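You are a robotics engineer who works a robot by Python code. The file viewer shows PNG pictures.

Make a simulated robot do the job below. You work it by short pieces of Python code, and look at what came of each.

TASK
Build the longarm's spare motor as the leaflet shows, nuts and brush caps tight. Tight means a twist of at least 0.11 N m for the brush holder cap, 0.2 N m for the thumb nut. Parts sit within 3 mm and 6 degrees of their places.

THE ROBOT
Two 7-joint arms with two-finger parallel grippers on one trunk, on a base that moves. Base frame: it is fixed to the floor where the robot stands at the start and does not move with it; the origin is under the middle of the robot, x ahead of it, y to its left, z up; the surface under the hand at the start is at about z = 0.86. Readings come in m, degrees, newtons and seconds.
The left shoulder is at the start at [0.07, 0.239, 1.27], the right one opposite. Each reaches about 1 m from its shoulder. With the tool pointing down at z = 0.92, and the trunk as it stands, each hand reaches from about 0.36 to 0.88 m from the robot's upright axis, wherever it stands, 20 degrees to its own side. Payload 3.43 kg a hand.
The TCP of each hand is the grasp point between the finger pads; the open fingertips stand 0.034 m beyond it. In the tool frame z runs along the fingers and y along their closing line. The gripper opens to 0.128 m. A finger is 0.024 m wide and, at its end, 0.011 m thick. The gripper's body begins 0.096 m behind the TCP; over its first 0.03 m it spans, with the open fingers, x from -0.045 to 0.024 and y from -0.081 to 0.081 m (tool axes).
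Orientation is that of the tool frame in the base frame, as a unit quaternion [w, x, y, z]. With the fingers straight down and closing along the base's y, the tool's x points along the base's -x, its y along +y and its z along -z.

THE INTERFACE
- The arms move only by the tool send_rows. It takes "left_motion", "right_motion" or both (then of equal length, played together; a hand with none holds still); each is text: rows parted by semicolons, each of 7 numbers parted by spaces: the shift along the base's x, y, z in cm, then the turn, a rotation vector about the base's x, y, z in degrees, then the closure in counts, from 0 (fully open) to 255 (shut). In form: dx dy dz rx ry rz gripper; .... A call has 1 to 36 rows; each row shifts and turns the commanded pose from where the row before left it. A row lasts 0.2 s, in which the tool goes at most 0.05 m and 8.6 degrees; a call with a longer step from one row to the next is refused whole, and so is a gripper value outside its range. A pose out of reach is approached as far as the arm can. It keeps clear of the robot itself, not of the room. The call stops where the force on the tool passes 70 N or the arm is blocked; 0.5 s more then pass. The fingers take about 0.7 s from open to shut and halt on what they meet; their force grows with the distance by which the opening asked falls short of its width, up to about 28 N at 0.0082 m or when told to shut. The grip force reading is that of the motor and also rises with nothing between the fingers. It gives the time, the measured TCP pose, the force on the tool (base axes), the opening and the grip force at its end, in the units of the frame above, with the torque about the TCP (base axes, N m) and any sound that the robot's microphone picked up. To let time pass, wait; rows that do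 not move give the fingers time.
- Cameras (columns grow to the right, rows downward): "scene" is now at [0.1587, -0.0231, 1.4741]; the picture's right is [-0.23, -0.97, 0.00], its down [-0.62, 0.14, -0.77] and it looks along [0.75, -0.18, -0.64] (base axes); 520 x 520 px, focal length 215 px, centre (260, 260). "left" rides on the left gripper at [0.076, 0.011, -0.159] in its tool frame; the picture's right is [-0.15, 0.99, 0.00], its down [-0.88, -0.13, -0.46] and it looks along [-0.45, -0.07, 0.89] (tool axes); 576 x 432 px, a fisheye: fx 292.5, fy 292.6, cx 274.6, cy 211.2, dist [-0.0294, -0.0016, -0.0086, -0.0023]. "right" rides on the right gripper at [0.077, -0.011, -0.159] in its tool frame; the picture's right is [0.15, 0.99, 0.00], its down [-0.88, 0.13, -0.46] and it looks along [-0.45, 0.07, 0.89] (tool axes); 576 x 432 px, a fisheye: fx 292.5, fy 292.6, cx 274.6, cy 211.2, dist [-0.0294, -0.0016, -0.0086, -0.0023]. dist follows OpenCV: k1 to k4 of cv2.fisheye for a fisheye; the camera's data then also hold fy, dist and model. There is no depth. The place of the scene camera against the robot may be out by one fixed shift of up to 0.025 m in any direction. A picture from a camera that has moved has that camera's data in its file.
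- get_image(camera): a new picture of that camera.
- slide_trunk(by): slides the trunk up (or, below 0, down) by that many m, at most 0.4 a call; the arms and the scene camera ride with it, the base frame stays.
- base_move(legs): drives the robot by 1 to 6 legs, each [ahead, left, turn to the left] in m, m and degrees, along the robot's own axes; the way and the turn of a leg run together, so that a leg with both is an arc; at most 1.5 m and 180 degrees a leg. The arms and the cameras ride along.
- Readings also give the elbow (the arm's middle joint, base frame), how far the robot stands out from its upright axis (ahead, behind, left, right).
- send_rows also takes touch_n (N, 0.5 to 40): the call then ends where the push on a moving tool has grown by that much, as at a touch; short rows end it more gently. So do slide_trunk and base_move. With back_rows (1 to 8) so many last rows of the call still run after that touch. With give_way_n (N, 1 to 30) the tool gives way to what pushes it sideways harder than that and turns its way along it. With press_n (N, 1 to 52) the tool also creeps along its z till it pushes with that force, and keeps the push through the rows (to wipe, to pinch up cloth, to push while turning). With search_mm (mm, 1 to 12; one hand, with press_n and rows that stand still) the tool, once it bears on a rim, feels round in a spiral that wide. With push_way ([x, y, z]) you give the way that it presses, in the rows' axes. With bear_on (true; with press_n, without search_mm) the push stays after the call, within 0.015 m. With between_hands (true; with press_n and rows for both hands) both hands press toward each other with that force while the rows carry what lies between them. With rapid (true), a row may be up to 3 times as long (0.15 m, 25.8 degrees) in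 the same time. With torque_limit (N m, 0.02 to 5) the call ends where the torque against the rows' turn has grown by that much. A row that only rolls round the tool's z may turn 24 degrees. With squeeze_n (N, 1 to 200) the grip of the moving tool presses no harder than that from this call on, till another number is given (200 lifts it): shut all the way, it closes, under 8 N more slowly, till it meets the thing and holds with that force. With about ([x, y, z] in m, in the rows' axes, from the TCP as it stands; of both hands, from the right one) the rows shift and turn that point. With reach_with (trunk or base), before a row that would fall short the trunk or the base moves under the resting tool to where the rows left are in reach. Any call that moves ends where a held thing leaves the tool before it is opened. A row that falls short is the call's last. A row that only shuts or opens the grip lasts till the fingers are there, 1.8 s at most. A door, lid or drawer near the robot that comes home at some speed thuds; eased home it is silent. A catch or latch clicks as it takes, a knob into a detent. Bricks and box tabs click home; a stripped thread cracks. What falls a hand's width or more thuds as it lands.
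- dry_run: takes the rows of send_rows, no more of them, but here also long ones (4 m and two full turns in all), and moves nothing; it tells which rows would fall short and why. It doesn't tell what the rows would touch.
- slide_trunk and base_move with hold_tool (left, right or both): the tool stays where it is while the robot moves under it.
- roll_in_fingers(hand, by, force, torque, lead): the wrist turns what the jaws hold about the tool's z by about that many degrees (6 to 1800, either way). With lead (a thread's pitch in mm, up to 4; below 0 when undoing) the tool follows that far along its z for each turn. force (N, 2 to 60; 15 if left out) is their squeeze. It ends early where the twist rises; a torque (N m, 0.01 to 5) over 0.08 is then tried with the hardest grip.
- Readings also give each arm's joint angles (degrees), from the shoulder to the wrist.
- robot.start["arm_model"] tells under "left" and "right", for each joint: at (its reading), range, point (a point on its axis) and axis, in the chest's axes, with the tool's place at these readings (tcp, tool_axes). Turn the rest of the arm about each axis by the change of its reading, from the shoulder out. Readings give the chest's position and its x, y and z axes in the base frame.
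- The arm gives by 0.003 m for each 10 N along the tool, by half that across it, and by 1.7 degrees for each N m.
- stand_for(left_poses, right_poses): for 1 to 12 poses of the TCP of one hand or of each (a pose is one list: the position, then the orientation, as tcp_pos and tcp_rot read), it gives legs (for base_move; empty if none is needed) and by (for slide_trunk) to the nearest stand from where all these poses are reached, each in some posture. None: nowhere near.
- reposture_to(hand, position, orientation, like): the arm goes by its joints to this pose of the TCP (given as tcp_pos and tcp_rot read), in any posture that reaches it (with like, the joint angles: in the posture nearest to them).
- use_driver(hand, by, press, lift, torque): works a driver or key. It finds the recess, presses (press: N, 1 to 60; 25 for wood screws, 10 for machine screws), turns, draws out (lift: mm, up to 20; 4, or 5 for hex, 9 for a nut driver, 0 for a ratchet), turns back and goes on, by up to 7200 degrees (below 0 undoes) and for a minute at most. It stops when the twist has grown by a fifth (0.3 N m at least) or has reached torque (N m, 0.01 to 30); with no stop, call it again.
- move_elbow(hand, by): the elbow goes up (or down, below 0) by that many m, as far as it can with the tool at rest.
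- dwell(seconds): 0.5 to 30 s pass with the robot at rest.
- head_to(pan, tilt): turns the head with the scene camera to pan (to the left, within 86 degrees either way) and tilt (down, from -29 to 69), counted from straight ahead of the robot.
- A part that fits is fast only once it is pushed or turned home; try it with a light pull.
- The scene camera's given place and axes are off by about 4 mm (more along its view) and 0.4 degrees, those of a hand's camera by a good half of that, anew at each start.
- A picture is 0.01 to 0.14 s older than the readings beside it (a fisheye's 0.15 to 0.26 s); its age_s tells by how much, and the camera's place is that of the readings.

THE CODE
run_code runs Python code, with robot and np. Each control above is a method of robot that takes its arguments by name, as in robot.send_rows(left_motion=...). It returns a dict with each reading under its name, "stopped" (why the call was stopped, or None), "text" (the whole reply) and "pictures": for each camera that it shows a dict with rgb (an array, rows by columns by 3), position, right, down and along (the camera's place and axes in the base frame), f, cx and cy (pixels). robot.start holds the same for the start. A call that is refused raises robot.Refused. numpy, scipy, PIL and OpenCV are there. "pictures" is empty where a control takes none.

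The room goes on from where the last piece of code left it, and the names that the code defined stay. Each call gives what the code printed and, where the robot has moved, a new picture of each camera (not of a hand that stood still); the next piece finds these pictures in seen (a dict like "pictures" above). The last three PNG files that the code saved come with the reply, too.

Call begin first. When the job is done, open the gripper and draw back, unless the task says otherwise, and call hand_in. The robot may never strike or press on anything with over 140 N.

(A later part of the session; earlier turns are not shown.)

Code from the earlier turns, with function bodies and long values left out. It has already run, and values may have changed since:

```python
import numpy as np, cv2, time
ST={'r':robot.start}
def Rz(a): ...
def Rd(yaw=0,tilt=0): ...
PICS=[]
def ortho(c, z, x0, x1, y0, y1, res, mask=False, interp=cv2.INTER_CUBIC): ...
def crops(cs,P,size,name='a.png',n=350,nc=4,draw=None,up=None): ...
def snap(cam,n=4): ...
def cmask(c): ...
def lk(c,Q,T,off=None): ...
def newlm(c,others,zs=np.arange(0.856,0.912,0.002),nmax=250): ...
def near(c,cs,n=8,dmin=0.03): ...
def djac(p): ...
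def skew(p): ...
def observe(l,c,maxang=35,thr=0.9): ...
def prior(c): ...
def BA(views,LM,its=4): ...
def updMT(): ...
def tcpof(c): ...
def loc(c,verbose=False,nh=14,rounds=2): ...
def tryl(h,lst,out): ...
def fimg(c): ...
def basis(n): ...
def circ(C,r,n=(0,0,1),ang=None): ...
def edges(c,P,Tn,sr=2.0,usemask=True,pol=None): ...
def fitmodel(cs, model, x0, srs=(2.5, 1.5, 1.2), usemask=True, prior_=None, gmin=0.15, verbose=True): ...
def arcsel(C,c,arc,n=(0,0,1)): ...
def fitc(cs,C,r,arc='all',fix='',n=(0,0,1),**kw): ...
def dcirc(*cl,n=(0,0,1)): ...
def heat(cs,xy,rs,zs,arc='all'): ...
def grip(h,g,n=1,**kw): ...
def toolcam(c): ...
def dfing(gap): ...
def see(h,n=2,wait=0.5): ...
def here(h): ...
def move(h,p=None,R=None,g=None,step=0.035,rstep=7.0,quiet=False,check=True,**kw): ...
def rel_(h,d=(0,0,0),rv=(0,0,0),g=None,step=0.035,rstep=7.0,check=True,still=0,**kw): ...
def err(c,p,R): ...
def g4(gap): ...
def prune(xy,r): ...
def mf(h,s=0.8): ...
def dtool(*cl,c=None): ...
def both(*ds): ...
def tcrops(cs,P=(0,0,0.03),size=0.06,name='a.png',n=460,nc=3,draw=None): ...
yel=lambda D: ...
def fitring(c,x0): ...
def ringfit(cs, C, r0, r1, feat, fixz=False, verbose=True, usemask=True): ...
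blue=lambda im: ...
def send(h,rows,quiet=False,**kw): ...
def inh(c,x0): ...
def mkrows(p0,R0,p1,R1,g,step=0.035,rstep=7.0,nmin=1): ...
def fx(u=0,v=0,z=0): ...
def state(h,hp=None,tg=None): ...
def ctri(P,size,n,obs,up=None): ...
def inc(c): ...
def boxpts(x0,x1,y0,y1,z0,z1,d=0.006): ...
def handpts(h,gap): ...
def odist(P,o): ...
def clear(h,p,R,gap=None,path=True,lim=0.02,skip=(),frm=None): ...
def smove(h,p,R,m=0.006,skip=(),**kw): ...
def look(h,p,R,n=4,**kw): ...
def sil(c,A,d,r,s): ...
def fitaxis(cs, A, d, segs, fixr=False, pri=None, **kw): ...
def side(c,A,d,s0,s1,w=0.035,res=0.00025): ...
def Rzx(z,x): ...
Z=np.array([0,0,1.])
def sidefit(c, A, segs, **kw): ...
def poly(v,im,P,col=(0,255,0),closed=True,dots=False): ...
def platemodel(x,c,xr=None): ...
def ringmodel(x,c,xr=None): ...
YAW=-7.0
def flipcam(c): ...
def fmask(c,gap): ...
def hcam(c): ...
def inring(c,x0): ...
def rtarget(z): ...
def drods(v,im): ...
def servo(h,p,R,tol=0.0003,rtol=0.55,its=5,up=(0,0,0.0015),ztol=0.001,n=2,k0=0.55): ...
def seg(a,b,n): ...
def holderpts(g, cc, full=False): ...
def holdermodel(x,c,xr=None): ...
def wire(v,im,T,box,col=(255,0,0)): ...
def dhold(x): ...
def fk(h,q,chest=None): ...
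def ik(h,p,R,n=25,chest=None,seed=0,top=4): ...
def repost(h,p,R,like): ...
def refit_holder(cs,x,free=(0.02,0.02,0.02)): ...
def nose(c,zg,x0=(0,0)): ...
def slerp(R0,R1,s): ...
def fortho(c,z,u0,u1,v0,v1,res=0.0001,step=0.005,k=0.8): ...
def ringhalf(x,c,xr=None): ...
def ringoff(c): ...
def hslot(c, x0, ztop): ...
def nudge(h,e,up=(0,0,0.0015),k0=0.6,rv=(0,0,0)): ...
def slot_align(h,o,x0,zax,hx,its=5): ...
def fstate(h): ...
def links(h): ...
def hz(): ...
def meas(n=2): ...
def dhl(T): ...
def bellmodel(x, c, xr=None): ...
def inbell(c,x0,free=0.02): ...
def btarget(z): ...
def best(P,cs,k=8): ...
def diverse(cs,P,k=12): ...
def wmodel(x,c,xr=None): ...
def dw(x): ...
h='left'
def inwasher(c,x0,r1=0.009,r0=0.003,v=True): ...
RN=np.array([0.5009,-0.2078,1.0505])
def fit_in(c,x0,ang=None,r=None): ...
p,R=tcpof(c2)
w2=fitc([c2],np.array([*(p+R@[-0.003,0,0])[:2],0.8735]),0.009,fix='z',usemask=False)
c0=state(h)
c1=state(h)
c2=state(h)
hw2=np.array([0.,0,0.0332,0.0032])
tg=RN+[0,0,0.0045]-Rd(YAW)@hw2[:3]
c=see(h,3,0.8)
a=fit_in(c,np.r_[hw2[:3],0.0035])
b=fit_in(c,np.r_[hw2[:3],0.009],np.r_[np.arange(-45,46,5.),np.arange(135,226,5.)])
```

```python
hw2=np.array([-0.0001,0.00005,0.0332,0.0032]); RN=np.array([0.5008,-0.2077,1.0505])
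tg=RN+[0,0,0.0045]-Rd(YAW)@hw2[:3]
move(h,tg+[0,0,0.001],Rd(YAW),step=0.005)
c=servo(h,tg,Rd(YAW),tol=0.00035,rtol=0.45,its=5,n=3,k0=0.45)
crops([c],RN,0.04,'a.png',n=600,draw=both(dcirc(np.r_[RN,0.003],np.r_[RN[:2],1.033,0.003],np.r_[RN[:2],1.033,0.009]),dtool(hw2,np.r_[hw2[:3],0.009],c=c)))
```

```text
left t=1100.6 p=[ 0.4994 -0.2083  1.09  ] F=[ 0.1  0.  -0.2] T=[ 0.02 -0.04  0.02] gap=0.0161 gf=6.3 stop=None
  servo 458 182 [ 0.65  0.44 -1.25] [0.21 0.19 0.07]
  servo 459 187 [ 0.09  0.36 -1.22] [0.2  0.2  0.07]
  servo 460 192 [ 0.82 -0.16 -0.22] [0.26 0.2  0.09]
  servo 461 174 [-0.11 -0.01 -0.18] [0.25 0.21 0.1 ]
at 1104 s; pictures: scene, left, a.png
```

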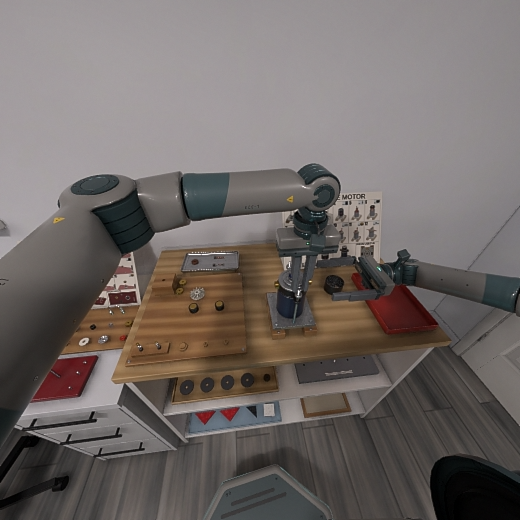

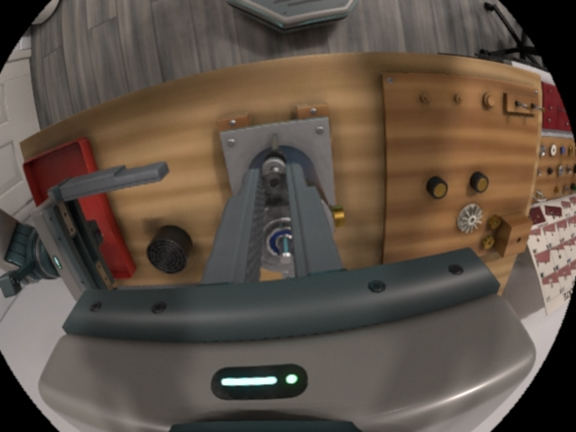

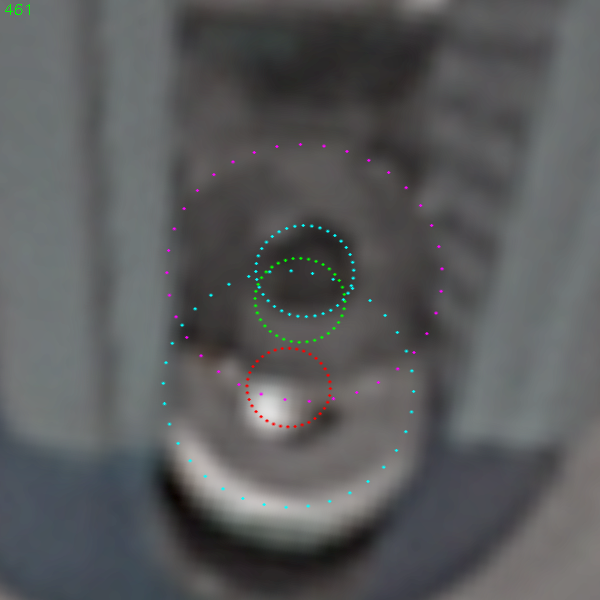

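```python
r=rel_(h,(0,0,-0.003),step=0.001,touch_n=2)
c1=state(h,hw2,RN)
if not r['stopped']: r=rel_(h,(0,0,-0.005),step=0.001,touch_n=2)
c=state(h,hw2,RN)
crops([c1,c],RN,0.04,'a.png',n=600,draw=both(dcirc(np.r_[RN,0.003])))
```

```text
left t=1105.3 p=[ 0.5023 -0.2089  1.0858] F=[0.8 0.6 0.1] T=[-0.02 -0.02  0.  ] gap=0.0161 gf=6.7 stop=None
state 462 p=[ 501.29 -207.8  1084.93] rd=[ 502.3 -209.  1085.6] F=[-0.2  0.1  0. ] T=[-0.02, 0.0, 0.03] gap=0.0161 part-tgt=[ 0.69 -0.18  1.23]
left t=1107.5 p=[ 0.5001 -0.2092  1.0801] F=[0.  0.8 0.7] T=[ 0.04 -0.08 -0.01] gap=0.0161 gf=6.3 stop=None
state 463 p=[ 500.5  -208.21 1079.56] rd=[ 499.9 -209.2 1079.9] F=[-0.1  0.6  0.4] T=[0.0, -0.01, 0.0] gap=0.0161 part-tgt=[-0.05 -0.58 -4.13]
at 1108 s; pictures: scene, left, a.png
```

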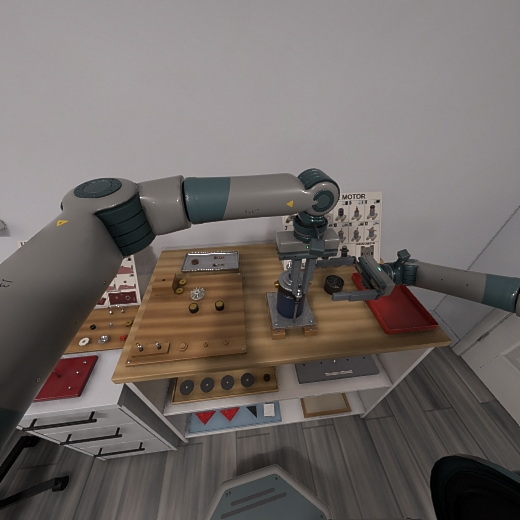

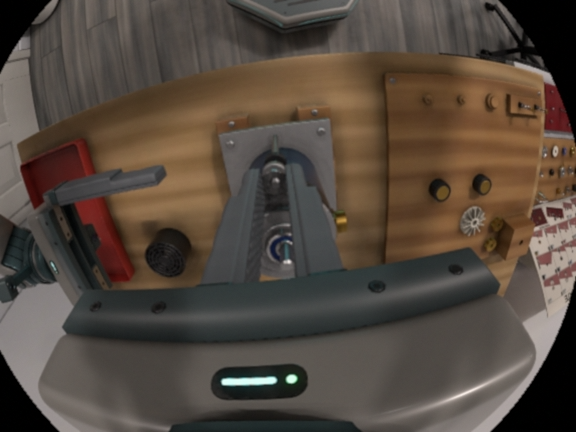

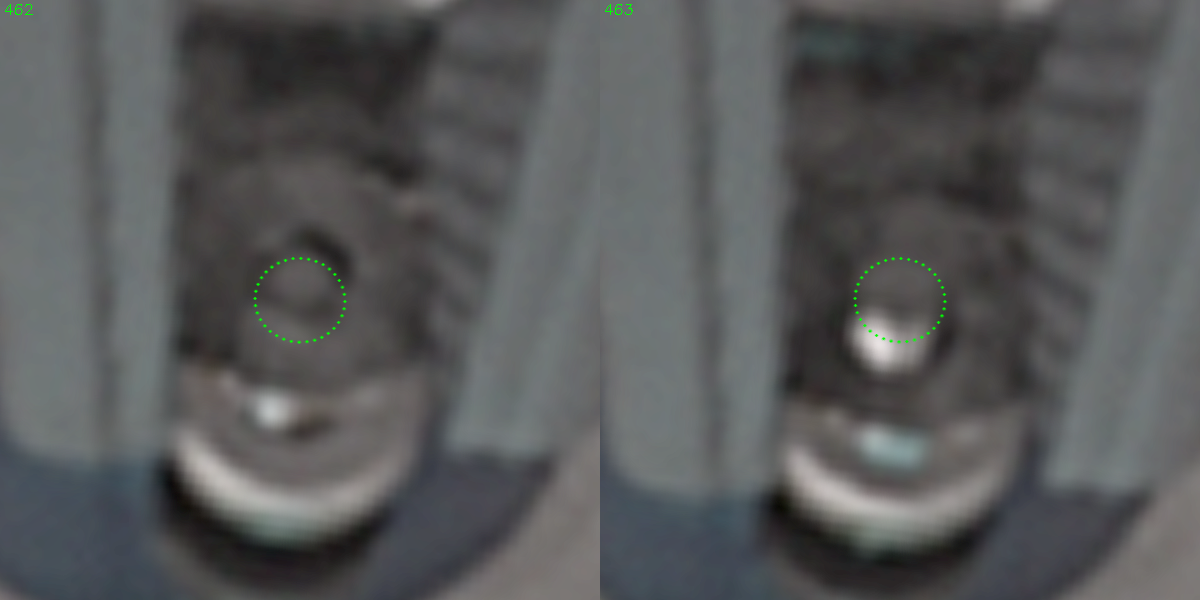

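```python
r=rel_(h,(0,0.0004,-0.015),step=0.0015,touch_n=2.5)
c=state(h,hw2,RN)
grip(h,g4(0.036),3)
rel_(h,(0,0,0.035),step=0.008)
c=see(h,3)
cr=snap('right',4)
crops([c],RN-[0,0,0.012],0.05,'a.png',n=500)
crops([cr],fx(0,0,1.04),0.16,'b.png',n=900,up=Z)
N1=np.array([0.741,0.148,0.884]); N2=np.array([0.785,0.138,0.884])
al=[c for c in (PICS if isinstance(PICS,list) else PICS.values()) if c.get('nloc',0)>15]
on=[PICS[i] for i in (231,232,272,274,419,422,425,88,89,195,193,260,265,258,313)]
crops(on,(N1+N2)/2,0.09,'c.png')
```

```text
left t=1111.0 p=[ 0.5002 -0.2078  1.0672] F=[-0.3  0.6 -0.1] T=[0.   0.02 0.07] gap=0.0161 gf=6.6 stop=stopped in row 11 (left hand): the force on the tool changed by as much as was asked; the commanded pose no
state 464 p=[ 500.89 -207.76 1067.23] rd=[ 500.2 -207.8 1067.2] F=[-0.3  0.2  0.3] T=[0.02, 0.0, -0.02] gap=0.0161 part-tgt=[  0.32  -0.16 -16.47]
left t=1112.8 p=[ 0.4997 -0.2076  1.0671] F=[0.1 0.4 0.5] T=[-0.02  0.   -0.05] gap=0.0363 gf=0.1 stop=None
left t=1114.3 p=[ 0.5012 -0.2076  1.1033] F=[ 0.3  0.1 -1.1] T=[0.01 0.   0.  ] gap=0.0363 gf=0.0 stop=None
at 1115 s; pictures: scene, right, left, a.png, b.png, c.png
```

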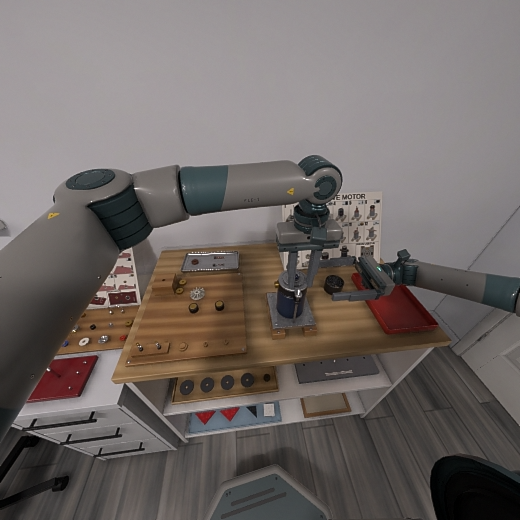

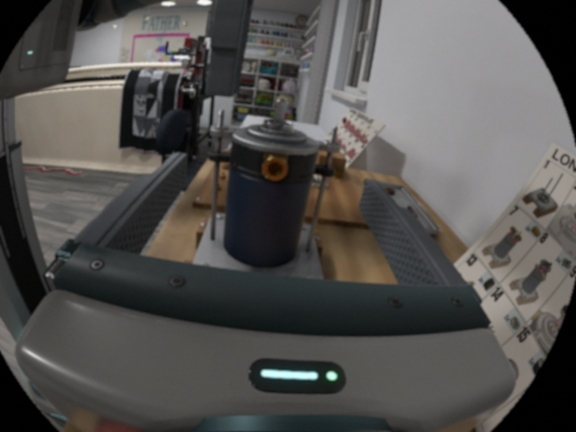

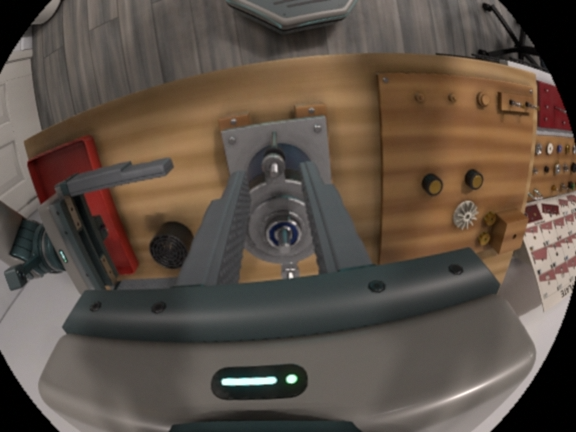

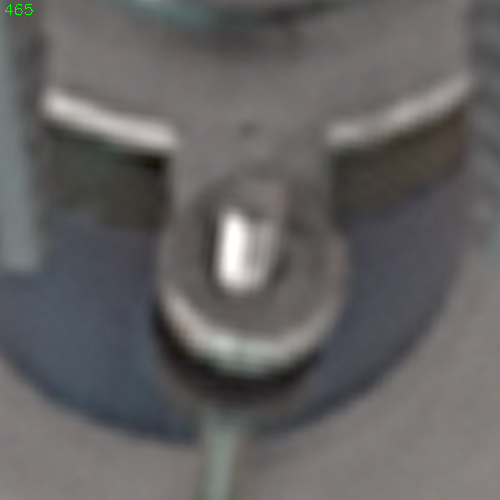

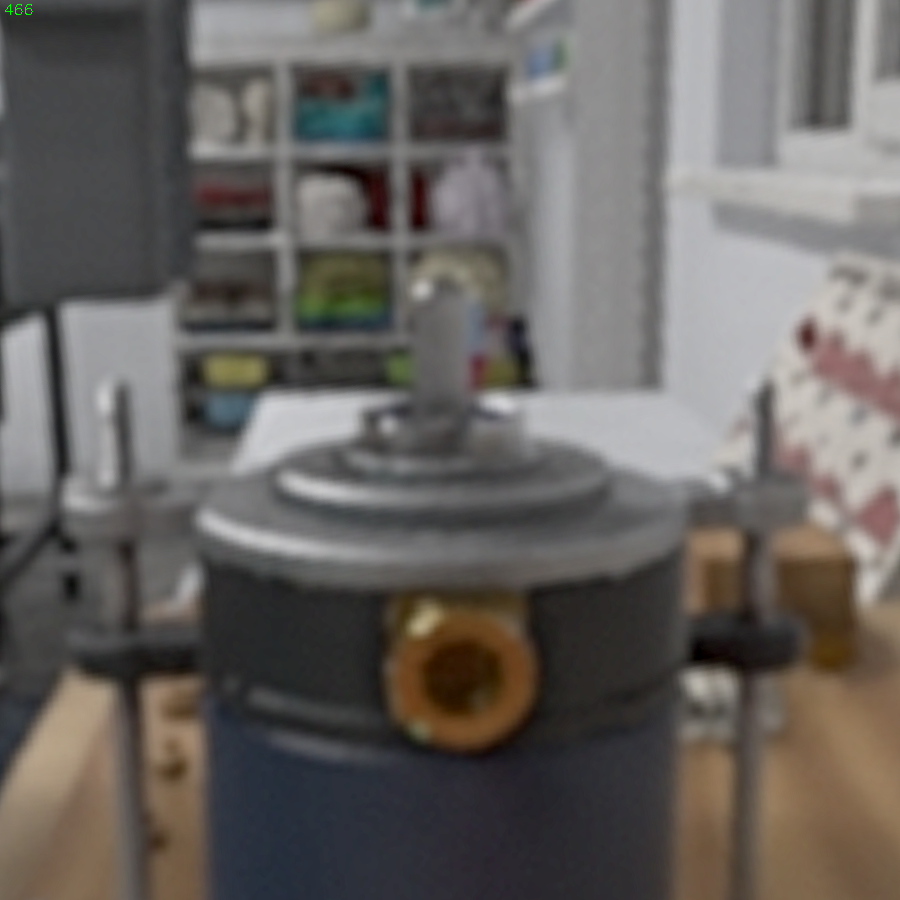

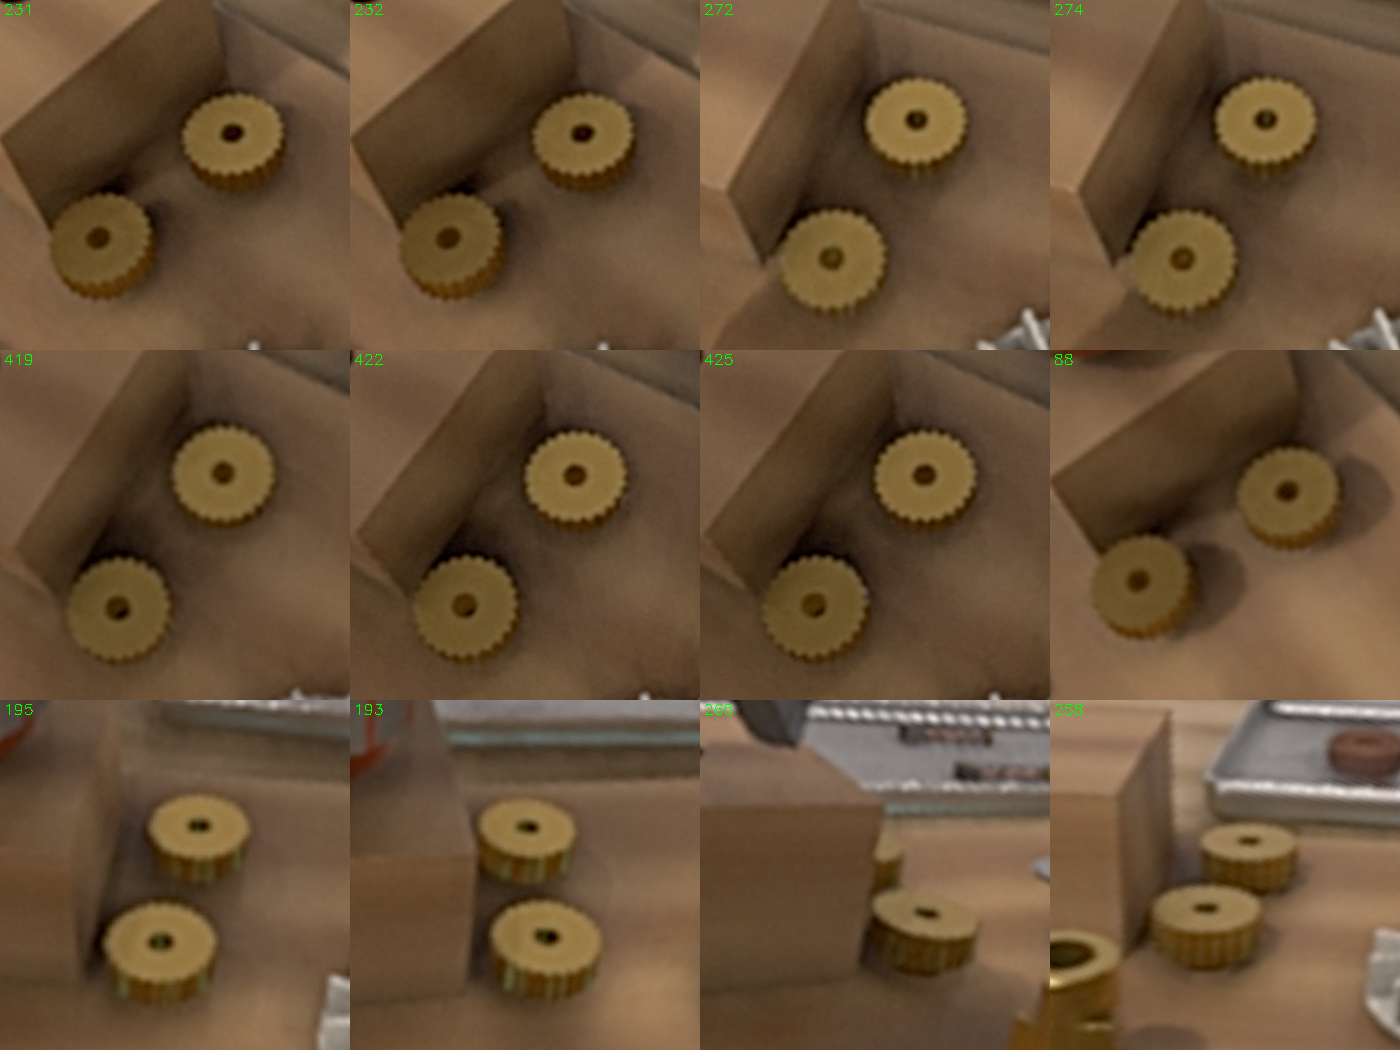

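```python
on=[PICS[i] for i in (231,232,272,274,419,422,425,88,195,193,265,258)]
Pm=(N1+N2)/2
n1=ctri(Pm,0.09,350,[(231,98,238),(272,832,258),(419,118,608),(88,1138,581),(195,160,941),(265,928,912),(258,1206,908)])
n2=ctri(Pm,0.09,350,[(231,232,132),(272,917,120),(419,223,473),(88,1288,491),(195,199,825),(258,1248,841)])
NH1=fitc(on,n1,0.003); NH2=fitc(on,n2,0.003)
for N in (NH1,NH2):
    heat(on,N[:2],np.arange(0.002,0.016,0.00025),np.arange(0.870,0.893,0.0005),'near')
    heat(on,N[:2],np.arange(0.002,0.016,0.00025),np.arange(0.870,0.893,0.0005),'all')
im=ortho(PICS[419],0.872,0.70,0.83,0.10,0.24,0.0002); im2=ortho(PICS[419],NH1[2],0.70,0.83,0.10,0.24,0.0002)
crops([PICS[i] for i in (265,258,195,193)],NH1[:3]-[0,0,0.006],0.045,'a.png',n=600,nc=2,up=Z,draw=dcirc(np.r_[NH1[:3],0.013],np.r_[NH1[:2],NH1[2]-0.01,0.013],np.r_[NH1[:2],0.872,0.008]))
bx=np.array([[1,1],[1,-1],[-1,-1],[-1,1]])*0.034
def dblock(v,im):
    for z in (0.872,0.917):
        poly(v,im,np.c_[(bx@Rz(-11)[:2,:2].T)+[0.7743,0.1971],[z]*4])
crops([PICS[i] for i in (419,422,272,195,231,88)],np.array([0.77,0.17,0.89]),0.14,'b.png',n=460,nc=3,draw=dblock)
```

```text
[736.91 146.51 886.37] [array([-0.1,  0.2]), array([-1.3,  0.3]), array([-0.1,  0.2]), array([ 0.3, -0.8]), array([ 0.6, -0. ]), array([-0.5, -0.7]), array([1.3, 0.8])]
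[780.06 136.5  886.34] [array([0.2, 1.1]), array([-1.7, -0.4]), array([ 0.2, -0.7]), array([-0.3, -0.4]), array([-0.5, -0.3]), array([2.1, 0.4])]
fit [737.06 146.64 886.11   2.77] n 864 / 864 med 0.18
fit [779.97 136.45 886.43   2.59] n 599 / 648 med 0.13
[(3.0, 886.0, 1.55), (12.5, 885.5, 1.06)]
[(3.0, 886.0, 1.48), (12.8, 886.0, 1.08), (2.0, 880.5, 0.51)]
[(3.0, 886.5, 1.5), (12.3, 885.5, 1.25), (2.0, 891.5, 0.7), (4.5, 872.5, 0.48), (5.5, 873.5, 0.48)]
[(2.8, 886.5, 1.48), (12.8, 886.5, 1.13)]
at 1115 s; pictures: a.png, b.png
```

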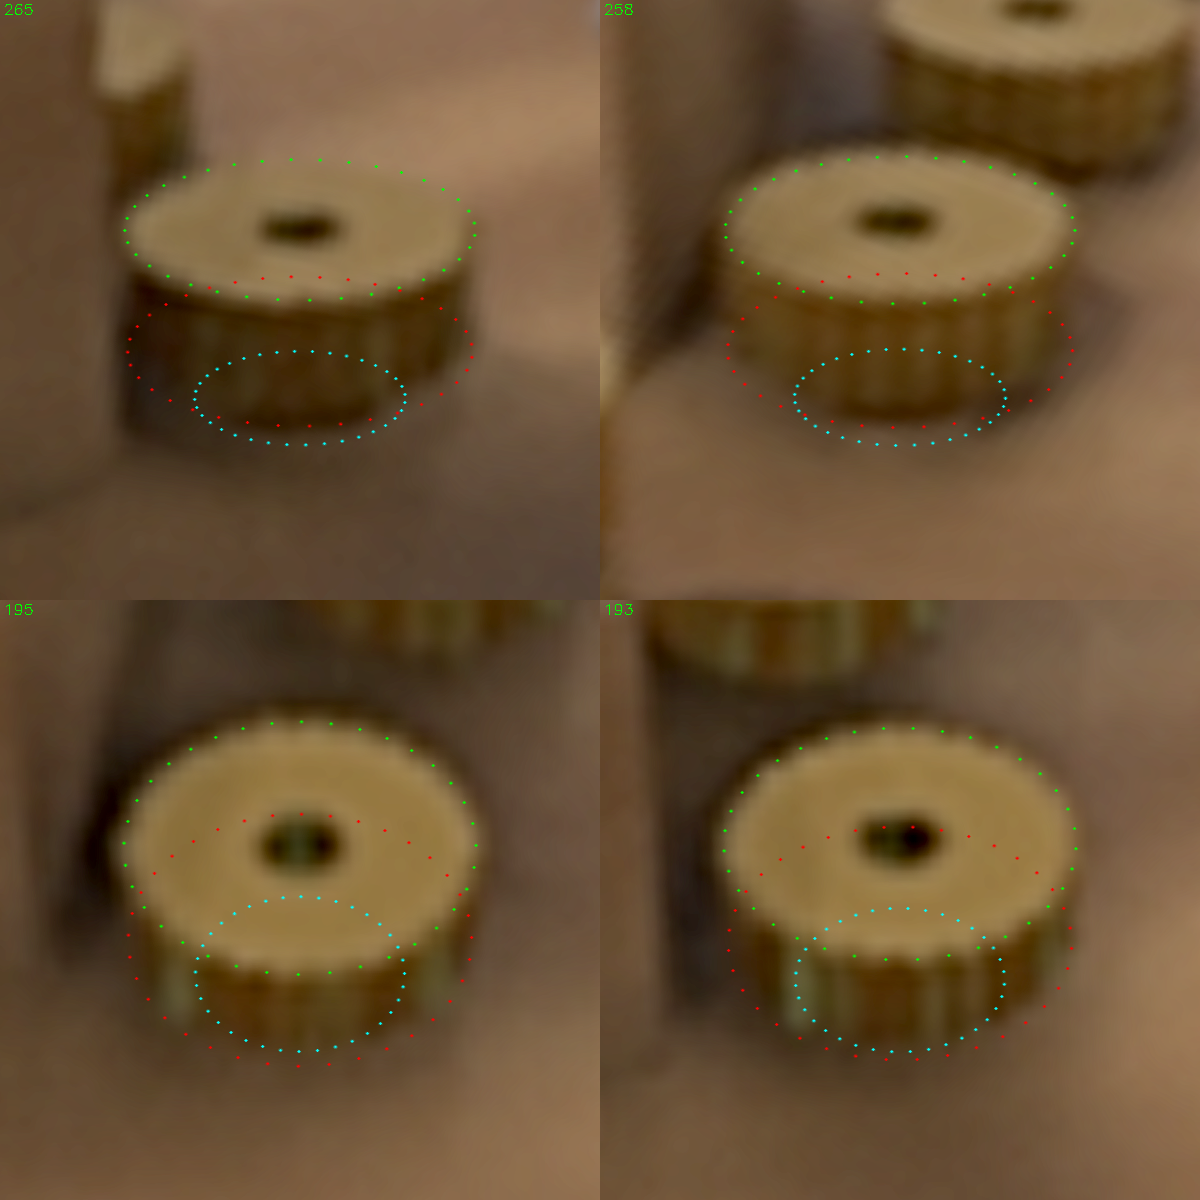

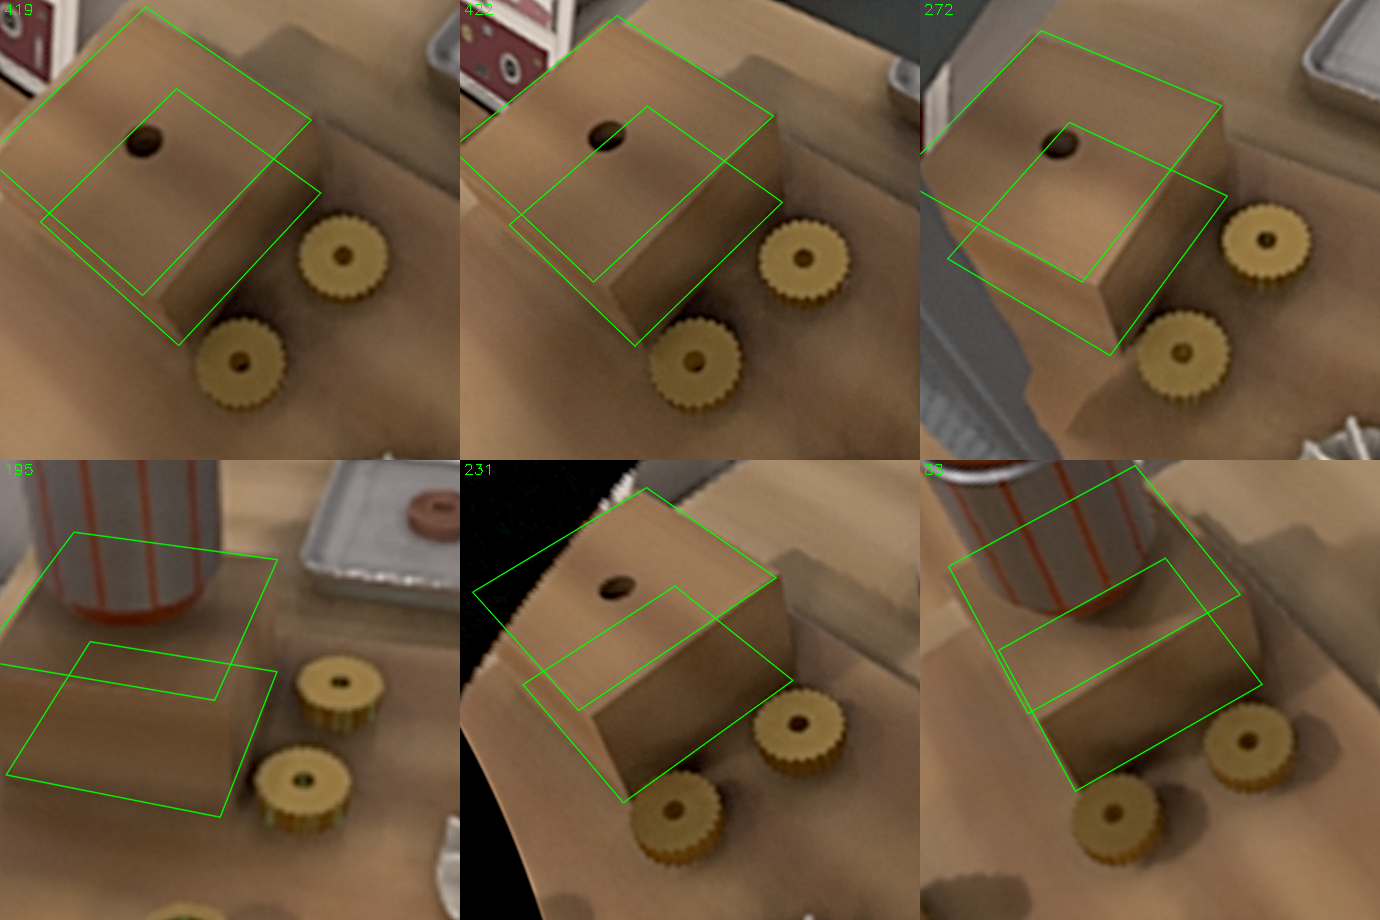

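```python
h='left'
NH1=np.array([0.7370,0.1466,0.8862]); NH2=np.array([0.7800,0.1365,0.8863])
rel_(h,(0,0,0.02),step=0.012,g=g4(0.032))
smove(h,np.array([0.60,0.0,1.10]),Rd(35))
smove(h,np.array([NH1[0],NH1[1],0.975]),Rd(83))
c0=see(h,3)
smove(h,np.array([NH1[0],NH1[1],0.93]),Rd(83),step=0.012,m=0.002)
c=servo(h,np.array([NH1[0],NH1[1],0.926]),Rd(83),tol=0.0005,rtol=0.4,its=4)
x=fitc([c0,c],NH1,0.003,fix='z',usemask=False)
print(clear(h,np.array([NH1[0],NH1[1],0.9115]),Rd(83)))
tcrops([c0,c],size=0.08,draw=dfing(ST['r']['left_finger_gap']))
```

```text
left t=1116.1 p=[ 0.5006 -0.2068  1.1223] F=[-0.4 -0.3 -0.1] T=[-0.01 -0.01 -0.02] gap=0.0335 gf=0.1 stop=None
left t=1118.7 p=[ 0.6    -0.0008  1.1003] F=[ 0.8 -0.4  0.8] T=[-0.04  0.02 -0.01] gap=0.0332 gf=0.0 stop=None
left t=1121.2 p=[0.7374 0.147  0.9744] F=[-0.1 -0.5 -0.7] T=[0.01 0.01 0.  ] gap=0.0334 gf=0.1 stop=None
left t=1123.4 p=[0.7383 0.1476 0.9306] F=[ 0.4  0.2 -0.2] T=[ 0.01  0.   -0.03] gap=0.0330 gf=0.1 stop=None
  servo 468 57 [-0.44  0.06 -4.57] [ 0.12  0.08 -0.24]
  servo 469 54 [-0.15  0.23  0.38] [ 0.11  0.13 -0.24]
fit [736.9  146.48 886.2    2.87] n 136 / 144 med 0.29
{'finger/board': 0.0055, 'finger/block': 0.0087, 'finger/table': 0.0175}
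at 1125 s; pictures: scene, left, a.png
```

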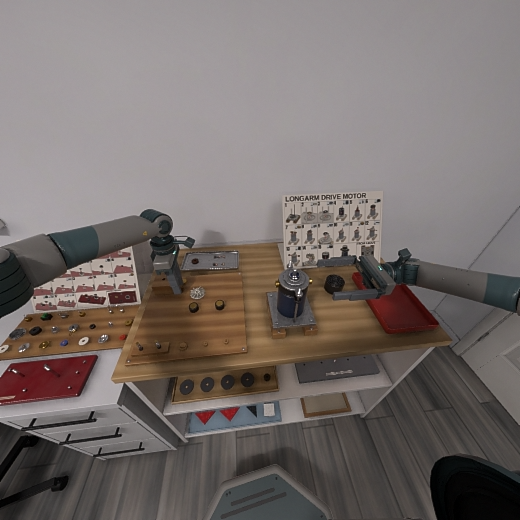

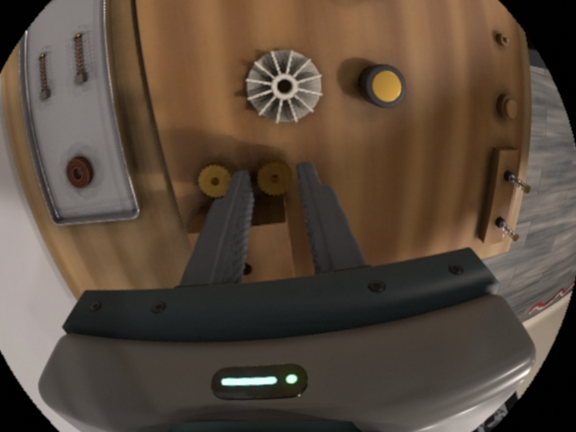

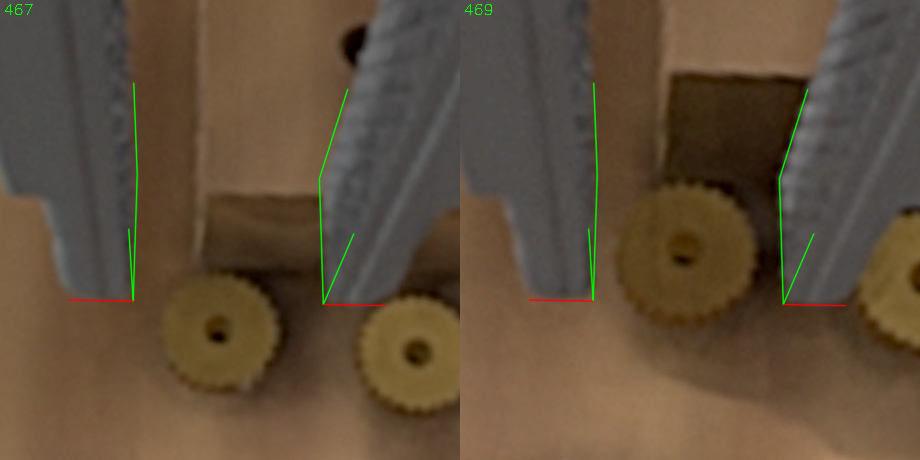

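```python
r=move(h,np.array([NH1[0],NH1[1],0.9112]),Rd(83),step=0.002,touch_n=3)
c0=state(h)
r=grip(h,255,2,squeeze_n=12)
c1=state(h)
p,R=tcpof(c1); zt=(R.T@(np.array([p[0],p[1],0.8862])-p))[2]; print(zt)
hn=np.array([0,0,zt,0.003])
def innut(c,hn):
    a=fit_in(c,np.r_[hn[:3],0.003]); b=fit_in(c,np.r_[hn[:3],0.0128],np.r_[np.arange(-60,61,5.),np.arange(120,241,5.)]); return a,b
innut(c1,hn)
r=rel_(h,(0,0,0.006),step=0.002)
send(h,[[0,-0.3,0,0,0,0,255],[0,0.3,0.5,0,0,0,255],[0,0,-0.5,0,0,0,255]])
c2=state(h); a,b=innut(c2,hn)
tcrops([c0,c1,c2],size=0.05,draw=dcirc(a,b))
```

```text
left t=1127.7 p=[0.7366 0.1472 0.9125] F=[ 0.4  0.5 -0.1] T=[-0.03  0.    0.  ] gap=0.0330 gf=0.0 stop=None
state 470 p=[736.31 146.6  912.19] rd=[736.5 147.4 912.3] F=[ 0.1 -0.1 -0. ] T=[0.0, -0.03, 0.0] gap=0.0330
left t=1129.5 p=[0.7368 0.1472 0.9123] F=[-0.8 -0.5 -0.2] T=[-0.02 -0.01  0.01] gap=0.0256 gf=10.7 stop=None
state 471 p=[736.71 146.39 912.03] rd=[736.9 147.1 912.3] F=[-0.2  0.2  0.2] T=[-0.01, 0.01, 0.0] gap=0.0256
0.025830419148966693
fit [-0.04 -0.28 25.83  2.8 ] n 41 / 48 med 0.28
fit [-0.66  0.01 25.83 12.84] n 41 / 50 med 0.26
left t=1131.5 p=[0.7384 0.1462 0.9171] F=[ 0.6  0.3 -1.1] T=[-0.02 -0.02  0.02] gap=0.0256 gf=10.2 stop=None
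left t=1132.5 p=[0.7381 0.1461 0.9174] F=[-0.3 -0.3  0. ] T=[ 0.   -0.01  0.02] gap=0.0256 gf=10.1 stop=None
state 472 p=[736.8  146.24 917.42] rd=[737.9 146.3 917.2] F=[-0.2  0.1 -0.5] T=[0.02, 0.0, -0.02] gap=0.0256
fit [-0.04  0.27 25.83  2.95] n 35 / 48 med 0.11
fit [ 0.67 -0.01 25.83 14.01] n 41 / 50 med 0.32
at 1133 s; pictures: scene, left, a.png
```

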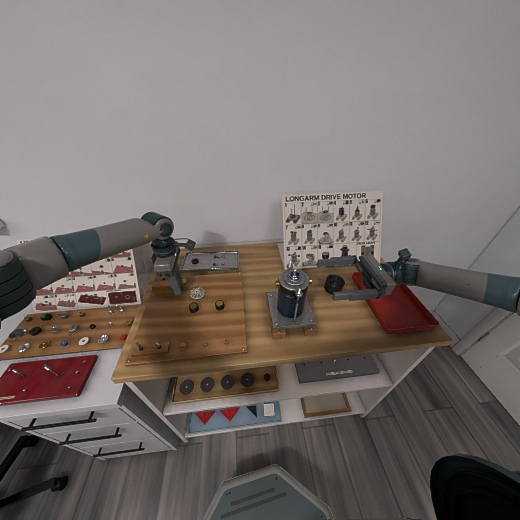

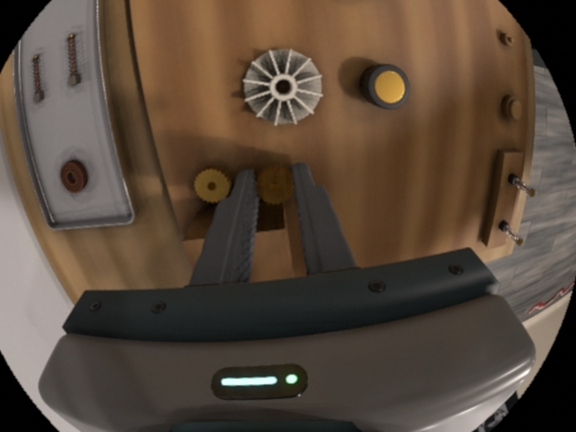

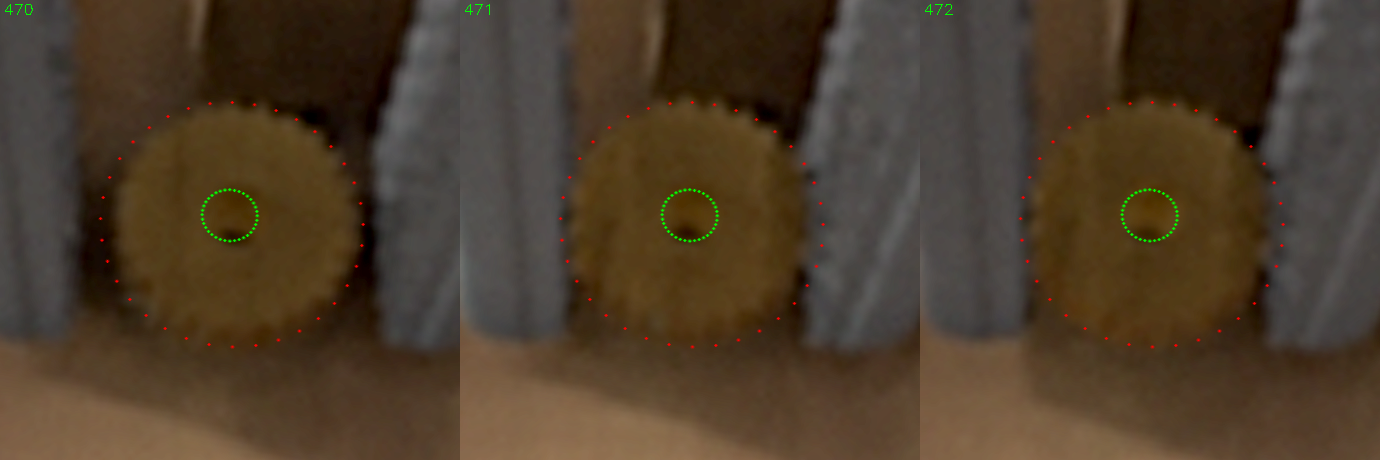

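```python
hn=np.array([-0.0001,0,0.0258,0.003]); hnb=hn+[0,0,0.0142,0]
rel_(h,(-0.001,-0.006,0.055),step=0.010)
smove(h,np.array([0.56,-0.08,1.12]),Rd(83),step=0.016)
tg=RN+[0,0,0.003]-Rd(83)@hnb[:3]
smove(h,tg+[0,0,0.02],Rd(83),step=0.012)
c0=see(h,3,0.8); print(c0['nloc'],err(c0,tg,Rd(83))); a,b=innut(c0,hn)
move(h,tg+[0,0,0.002],Rd(83),step=0.005)
c=servo(h,tg,Rd(83),tol=0.00035,rtol=0.45,its=5,n=3,k0=0.45)
print(ST['r']['left_joint angles'])
cr=snap('right',4)
crops([c0,c],RN,0.05,'a.png',n=500,draw=both(dcirc(np.r_[RN,0.003],np.r_[RN[:2],1.035,0.003],np.r_[RN[:2],1.035,0.009])))
crops([cr],RN,0.07,'b.png',n=600,up=Z)
```

```text
left t=1134.9 p=[0.7372 0.14   0.9726] F=[-0.4  0.6 -0.6] T=[-0.02  0.    0.03] gap=0.0256 gf=10.2 stop=None
left t=1139.9 p=[ 0.5582 -0.0805  1.1199] F=[ 0.9  0.7 -0.4] T=[0.01 0.01 0.01] gap=0.0256 gf=10.1 stop=None
left t=1143.2 p=[ 0.4994 -0.2063  1.1133] F=[-0.5 -0.2 -0.7] T=[-0.03 -0.02  0.  ] gap=0.0256 gf=10.6 stop=None
170 (array([ 0.001 , -0.0005, -0.0202]), array([ 0.146 , -0.0289,  0.0852]))
fit [-0.22  0.18 25.8   3.36] n 44 / 48 med 0.16
fit [ 0.24  0.15 25.8  12.96] n 40 / 50 med 0.22
left t=1145.5 p=[ 0.5006 -0.2067  1.0961] F=[-0.3 -0.8 -1.2] T=[ 0.03  0.01 -0.01] gap=0.0256 gf=9.9 stop=None
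  servo 474 174 [ 0.05 -0.38 -2.72] [-0.01 -0.11 -0.44]
  servo 475 160 [-0.78 -0.43 -0.39] [ 0.03 -0.16 -0.09]
  servo 476 172 [-0.84 -0.32 -0.63] [ 0.02 -0.2   0.05]
  servo 477 182 [-0.    0.69 -0.16] [-0.02 -0.16  0.04]
  servo 478 166 [ 0.59 -0.79  0.51] [-0.   -0.12  0.06]
  servo 479 185 [-0.03  0.02 -0.44] [-0.03 -0.15  0.03]
[99.1, -9.9, -90.8, 83.2, -80.9, 88.6, -4.2]
at 1152 s; pictures: scene, left, a.png, b.png
```

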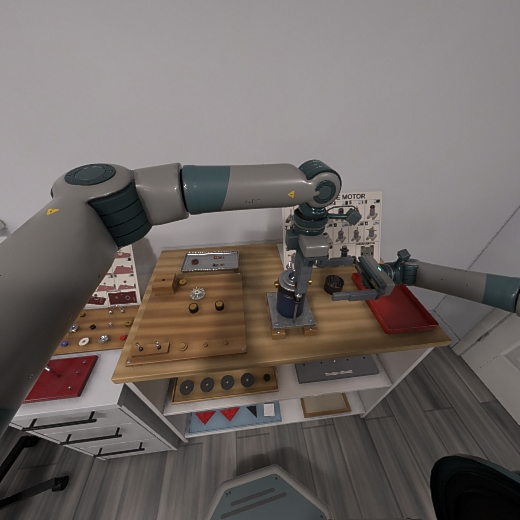

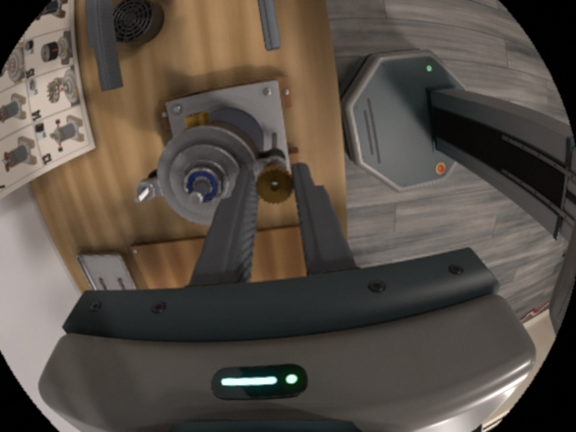

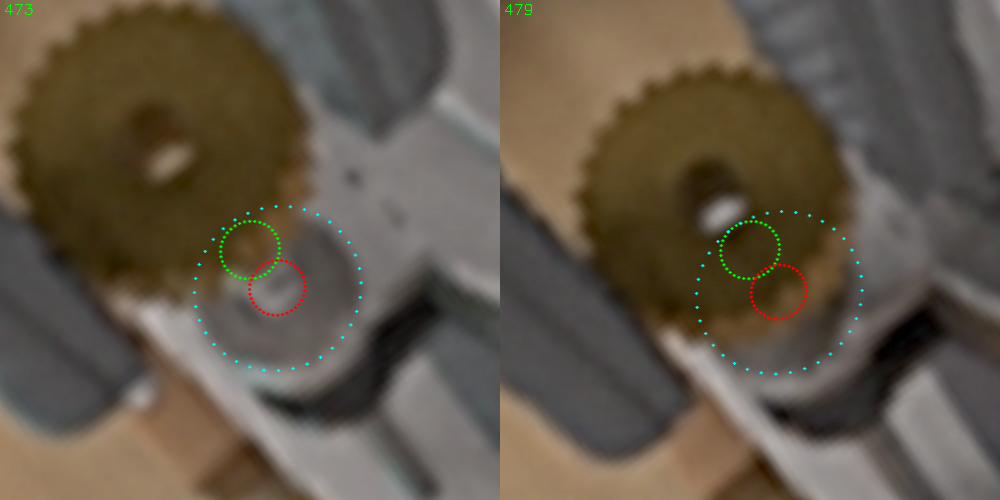

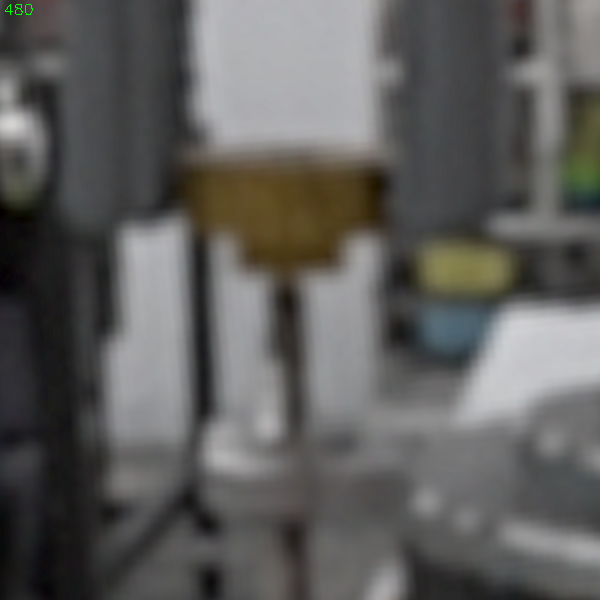

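```python
r=rel_(h,(0,0,-0.009),step=0.001,touch_n=3)
c=state(h,hnb,RN); innut(c,hn)
cr=snap('right',4)
crops([c],RN,0.05,'a.png',n=500)
crops([cr],RN,0.07,'b.png',n=600,up=Z)
```

```text
left t=1154.5 p=[ 0.5002 -0.2082  1.0846] F=[ 0.6 -0.3 -0.4] T=[ 0.01  0.04 -0.03] gap=0.0256 gf=9.9 stop=None
state 481 p=[ 500.99 -208.25 1084.97] rd=[ 500.7 -208.3 1084.5] F=[ 0.  -0.2 -0.6] T=[-0.01, 0.0, 0.01] gap=0.0256 part-tgt=[ 0.08 -0.42 -5.53]
fit [-0.58  0.08 25.8   3.01] n 48 / 48 med 0.09
fit [-0.55  0.05 25.8  12.31] n 43 / 50 med 0.11
at 1155 s; pictures: scene, left, a.png, b.png
```

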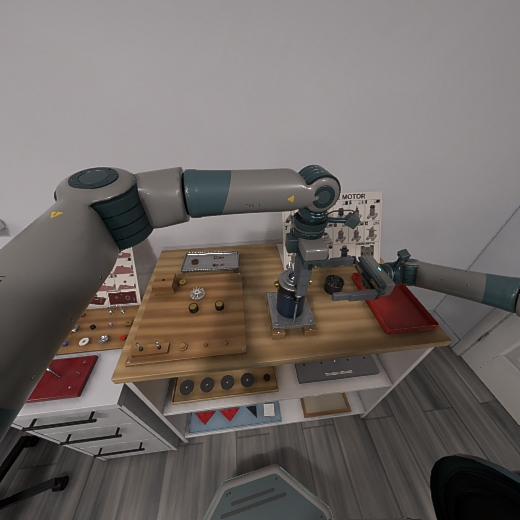

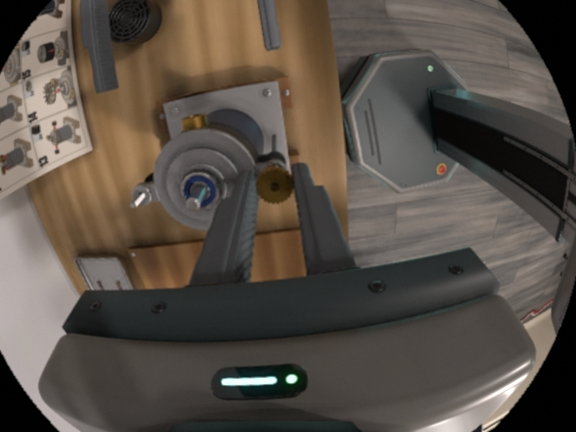

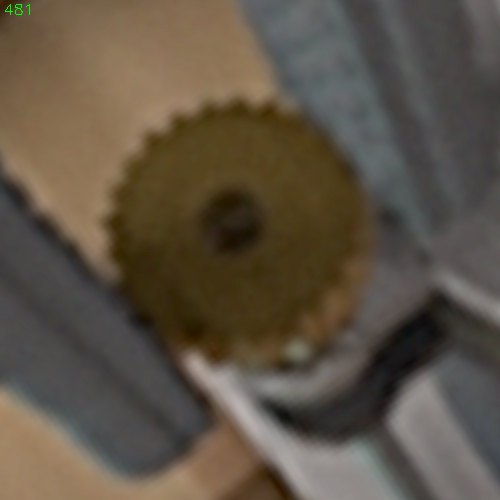

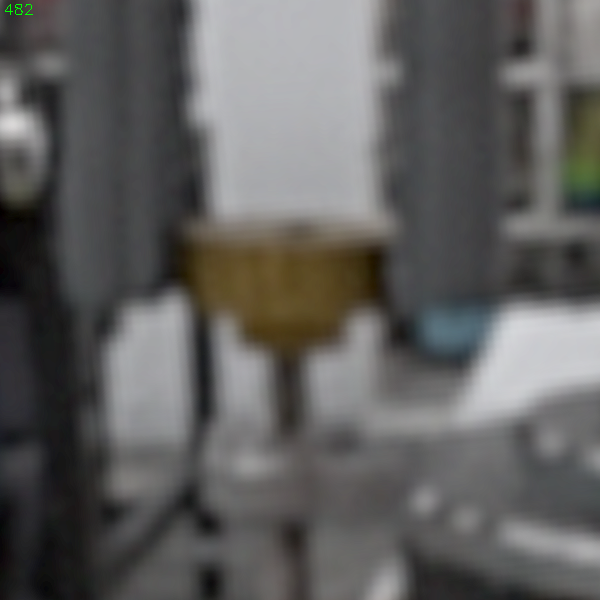

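```python
r=rel_(h,(0,0.0001,-0.009),step=0.001,touch_n=3)
c=state(h,hnb,RN); innut(c,hn)
cr=snap('right',4)
crops([c],RN,0.05,'a.png',n=500)
crops([cr],RN,0.07,'b.png',n=600,up=Z)
```

```text
left t=1157.5 p=[ 0.5018 -0.2083  1.0798] F=[-1.6 -0.9  0.4] T=[-0.01  0.04 -0.01] gap=0.0256 gf=10.7 stop=stopped in row 9 (left hand): the force on the tool changed by as much as was asked; the commanded pose
state 483 p=[ 500.67 -208.23 1079.36] rd=[ 501.8 -208.3 1079.8] F=[-1.6 -0.1 -0. ] T=[-0.04, 0.04, -0.02] gap=0.0256 part-tgt=[ -0.3   -0.41 -11.14]
fit [-0.33 -0.01 25.8   1.87] n 46 / 48 med 0.07
fit [-0.39  0.1  25.8  12.21] n 40 / 50 med 0.1
at 1158 s; pictures: scene, right, left, a.png, b.png
```

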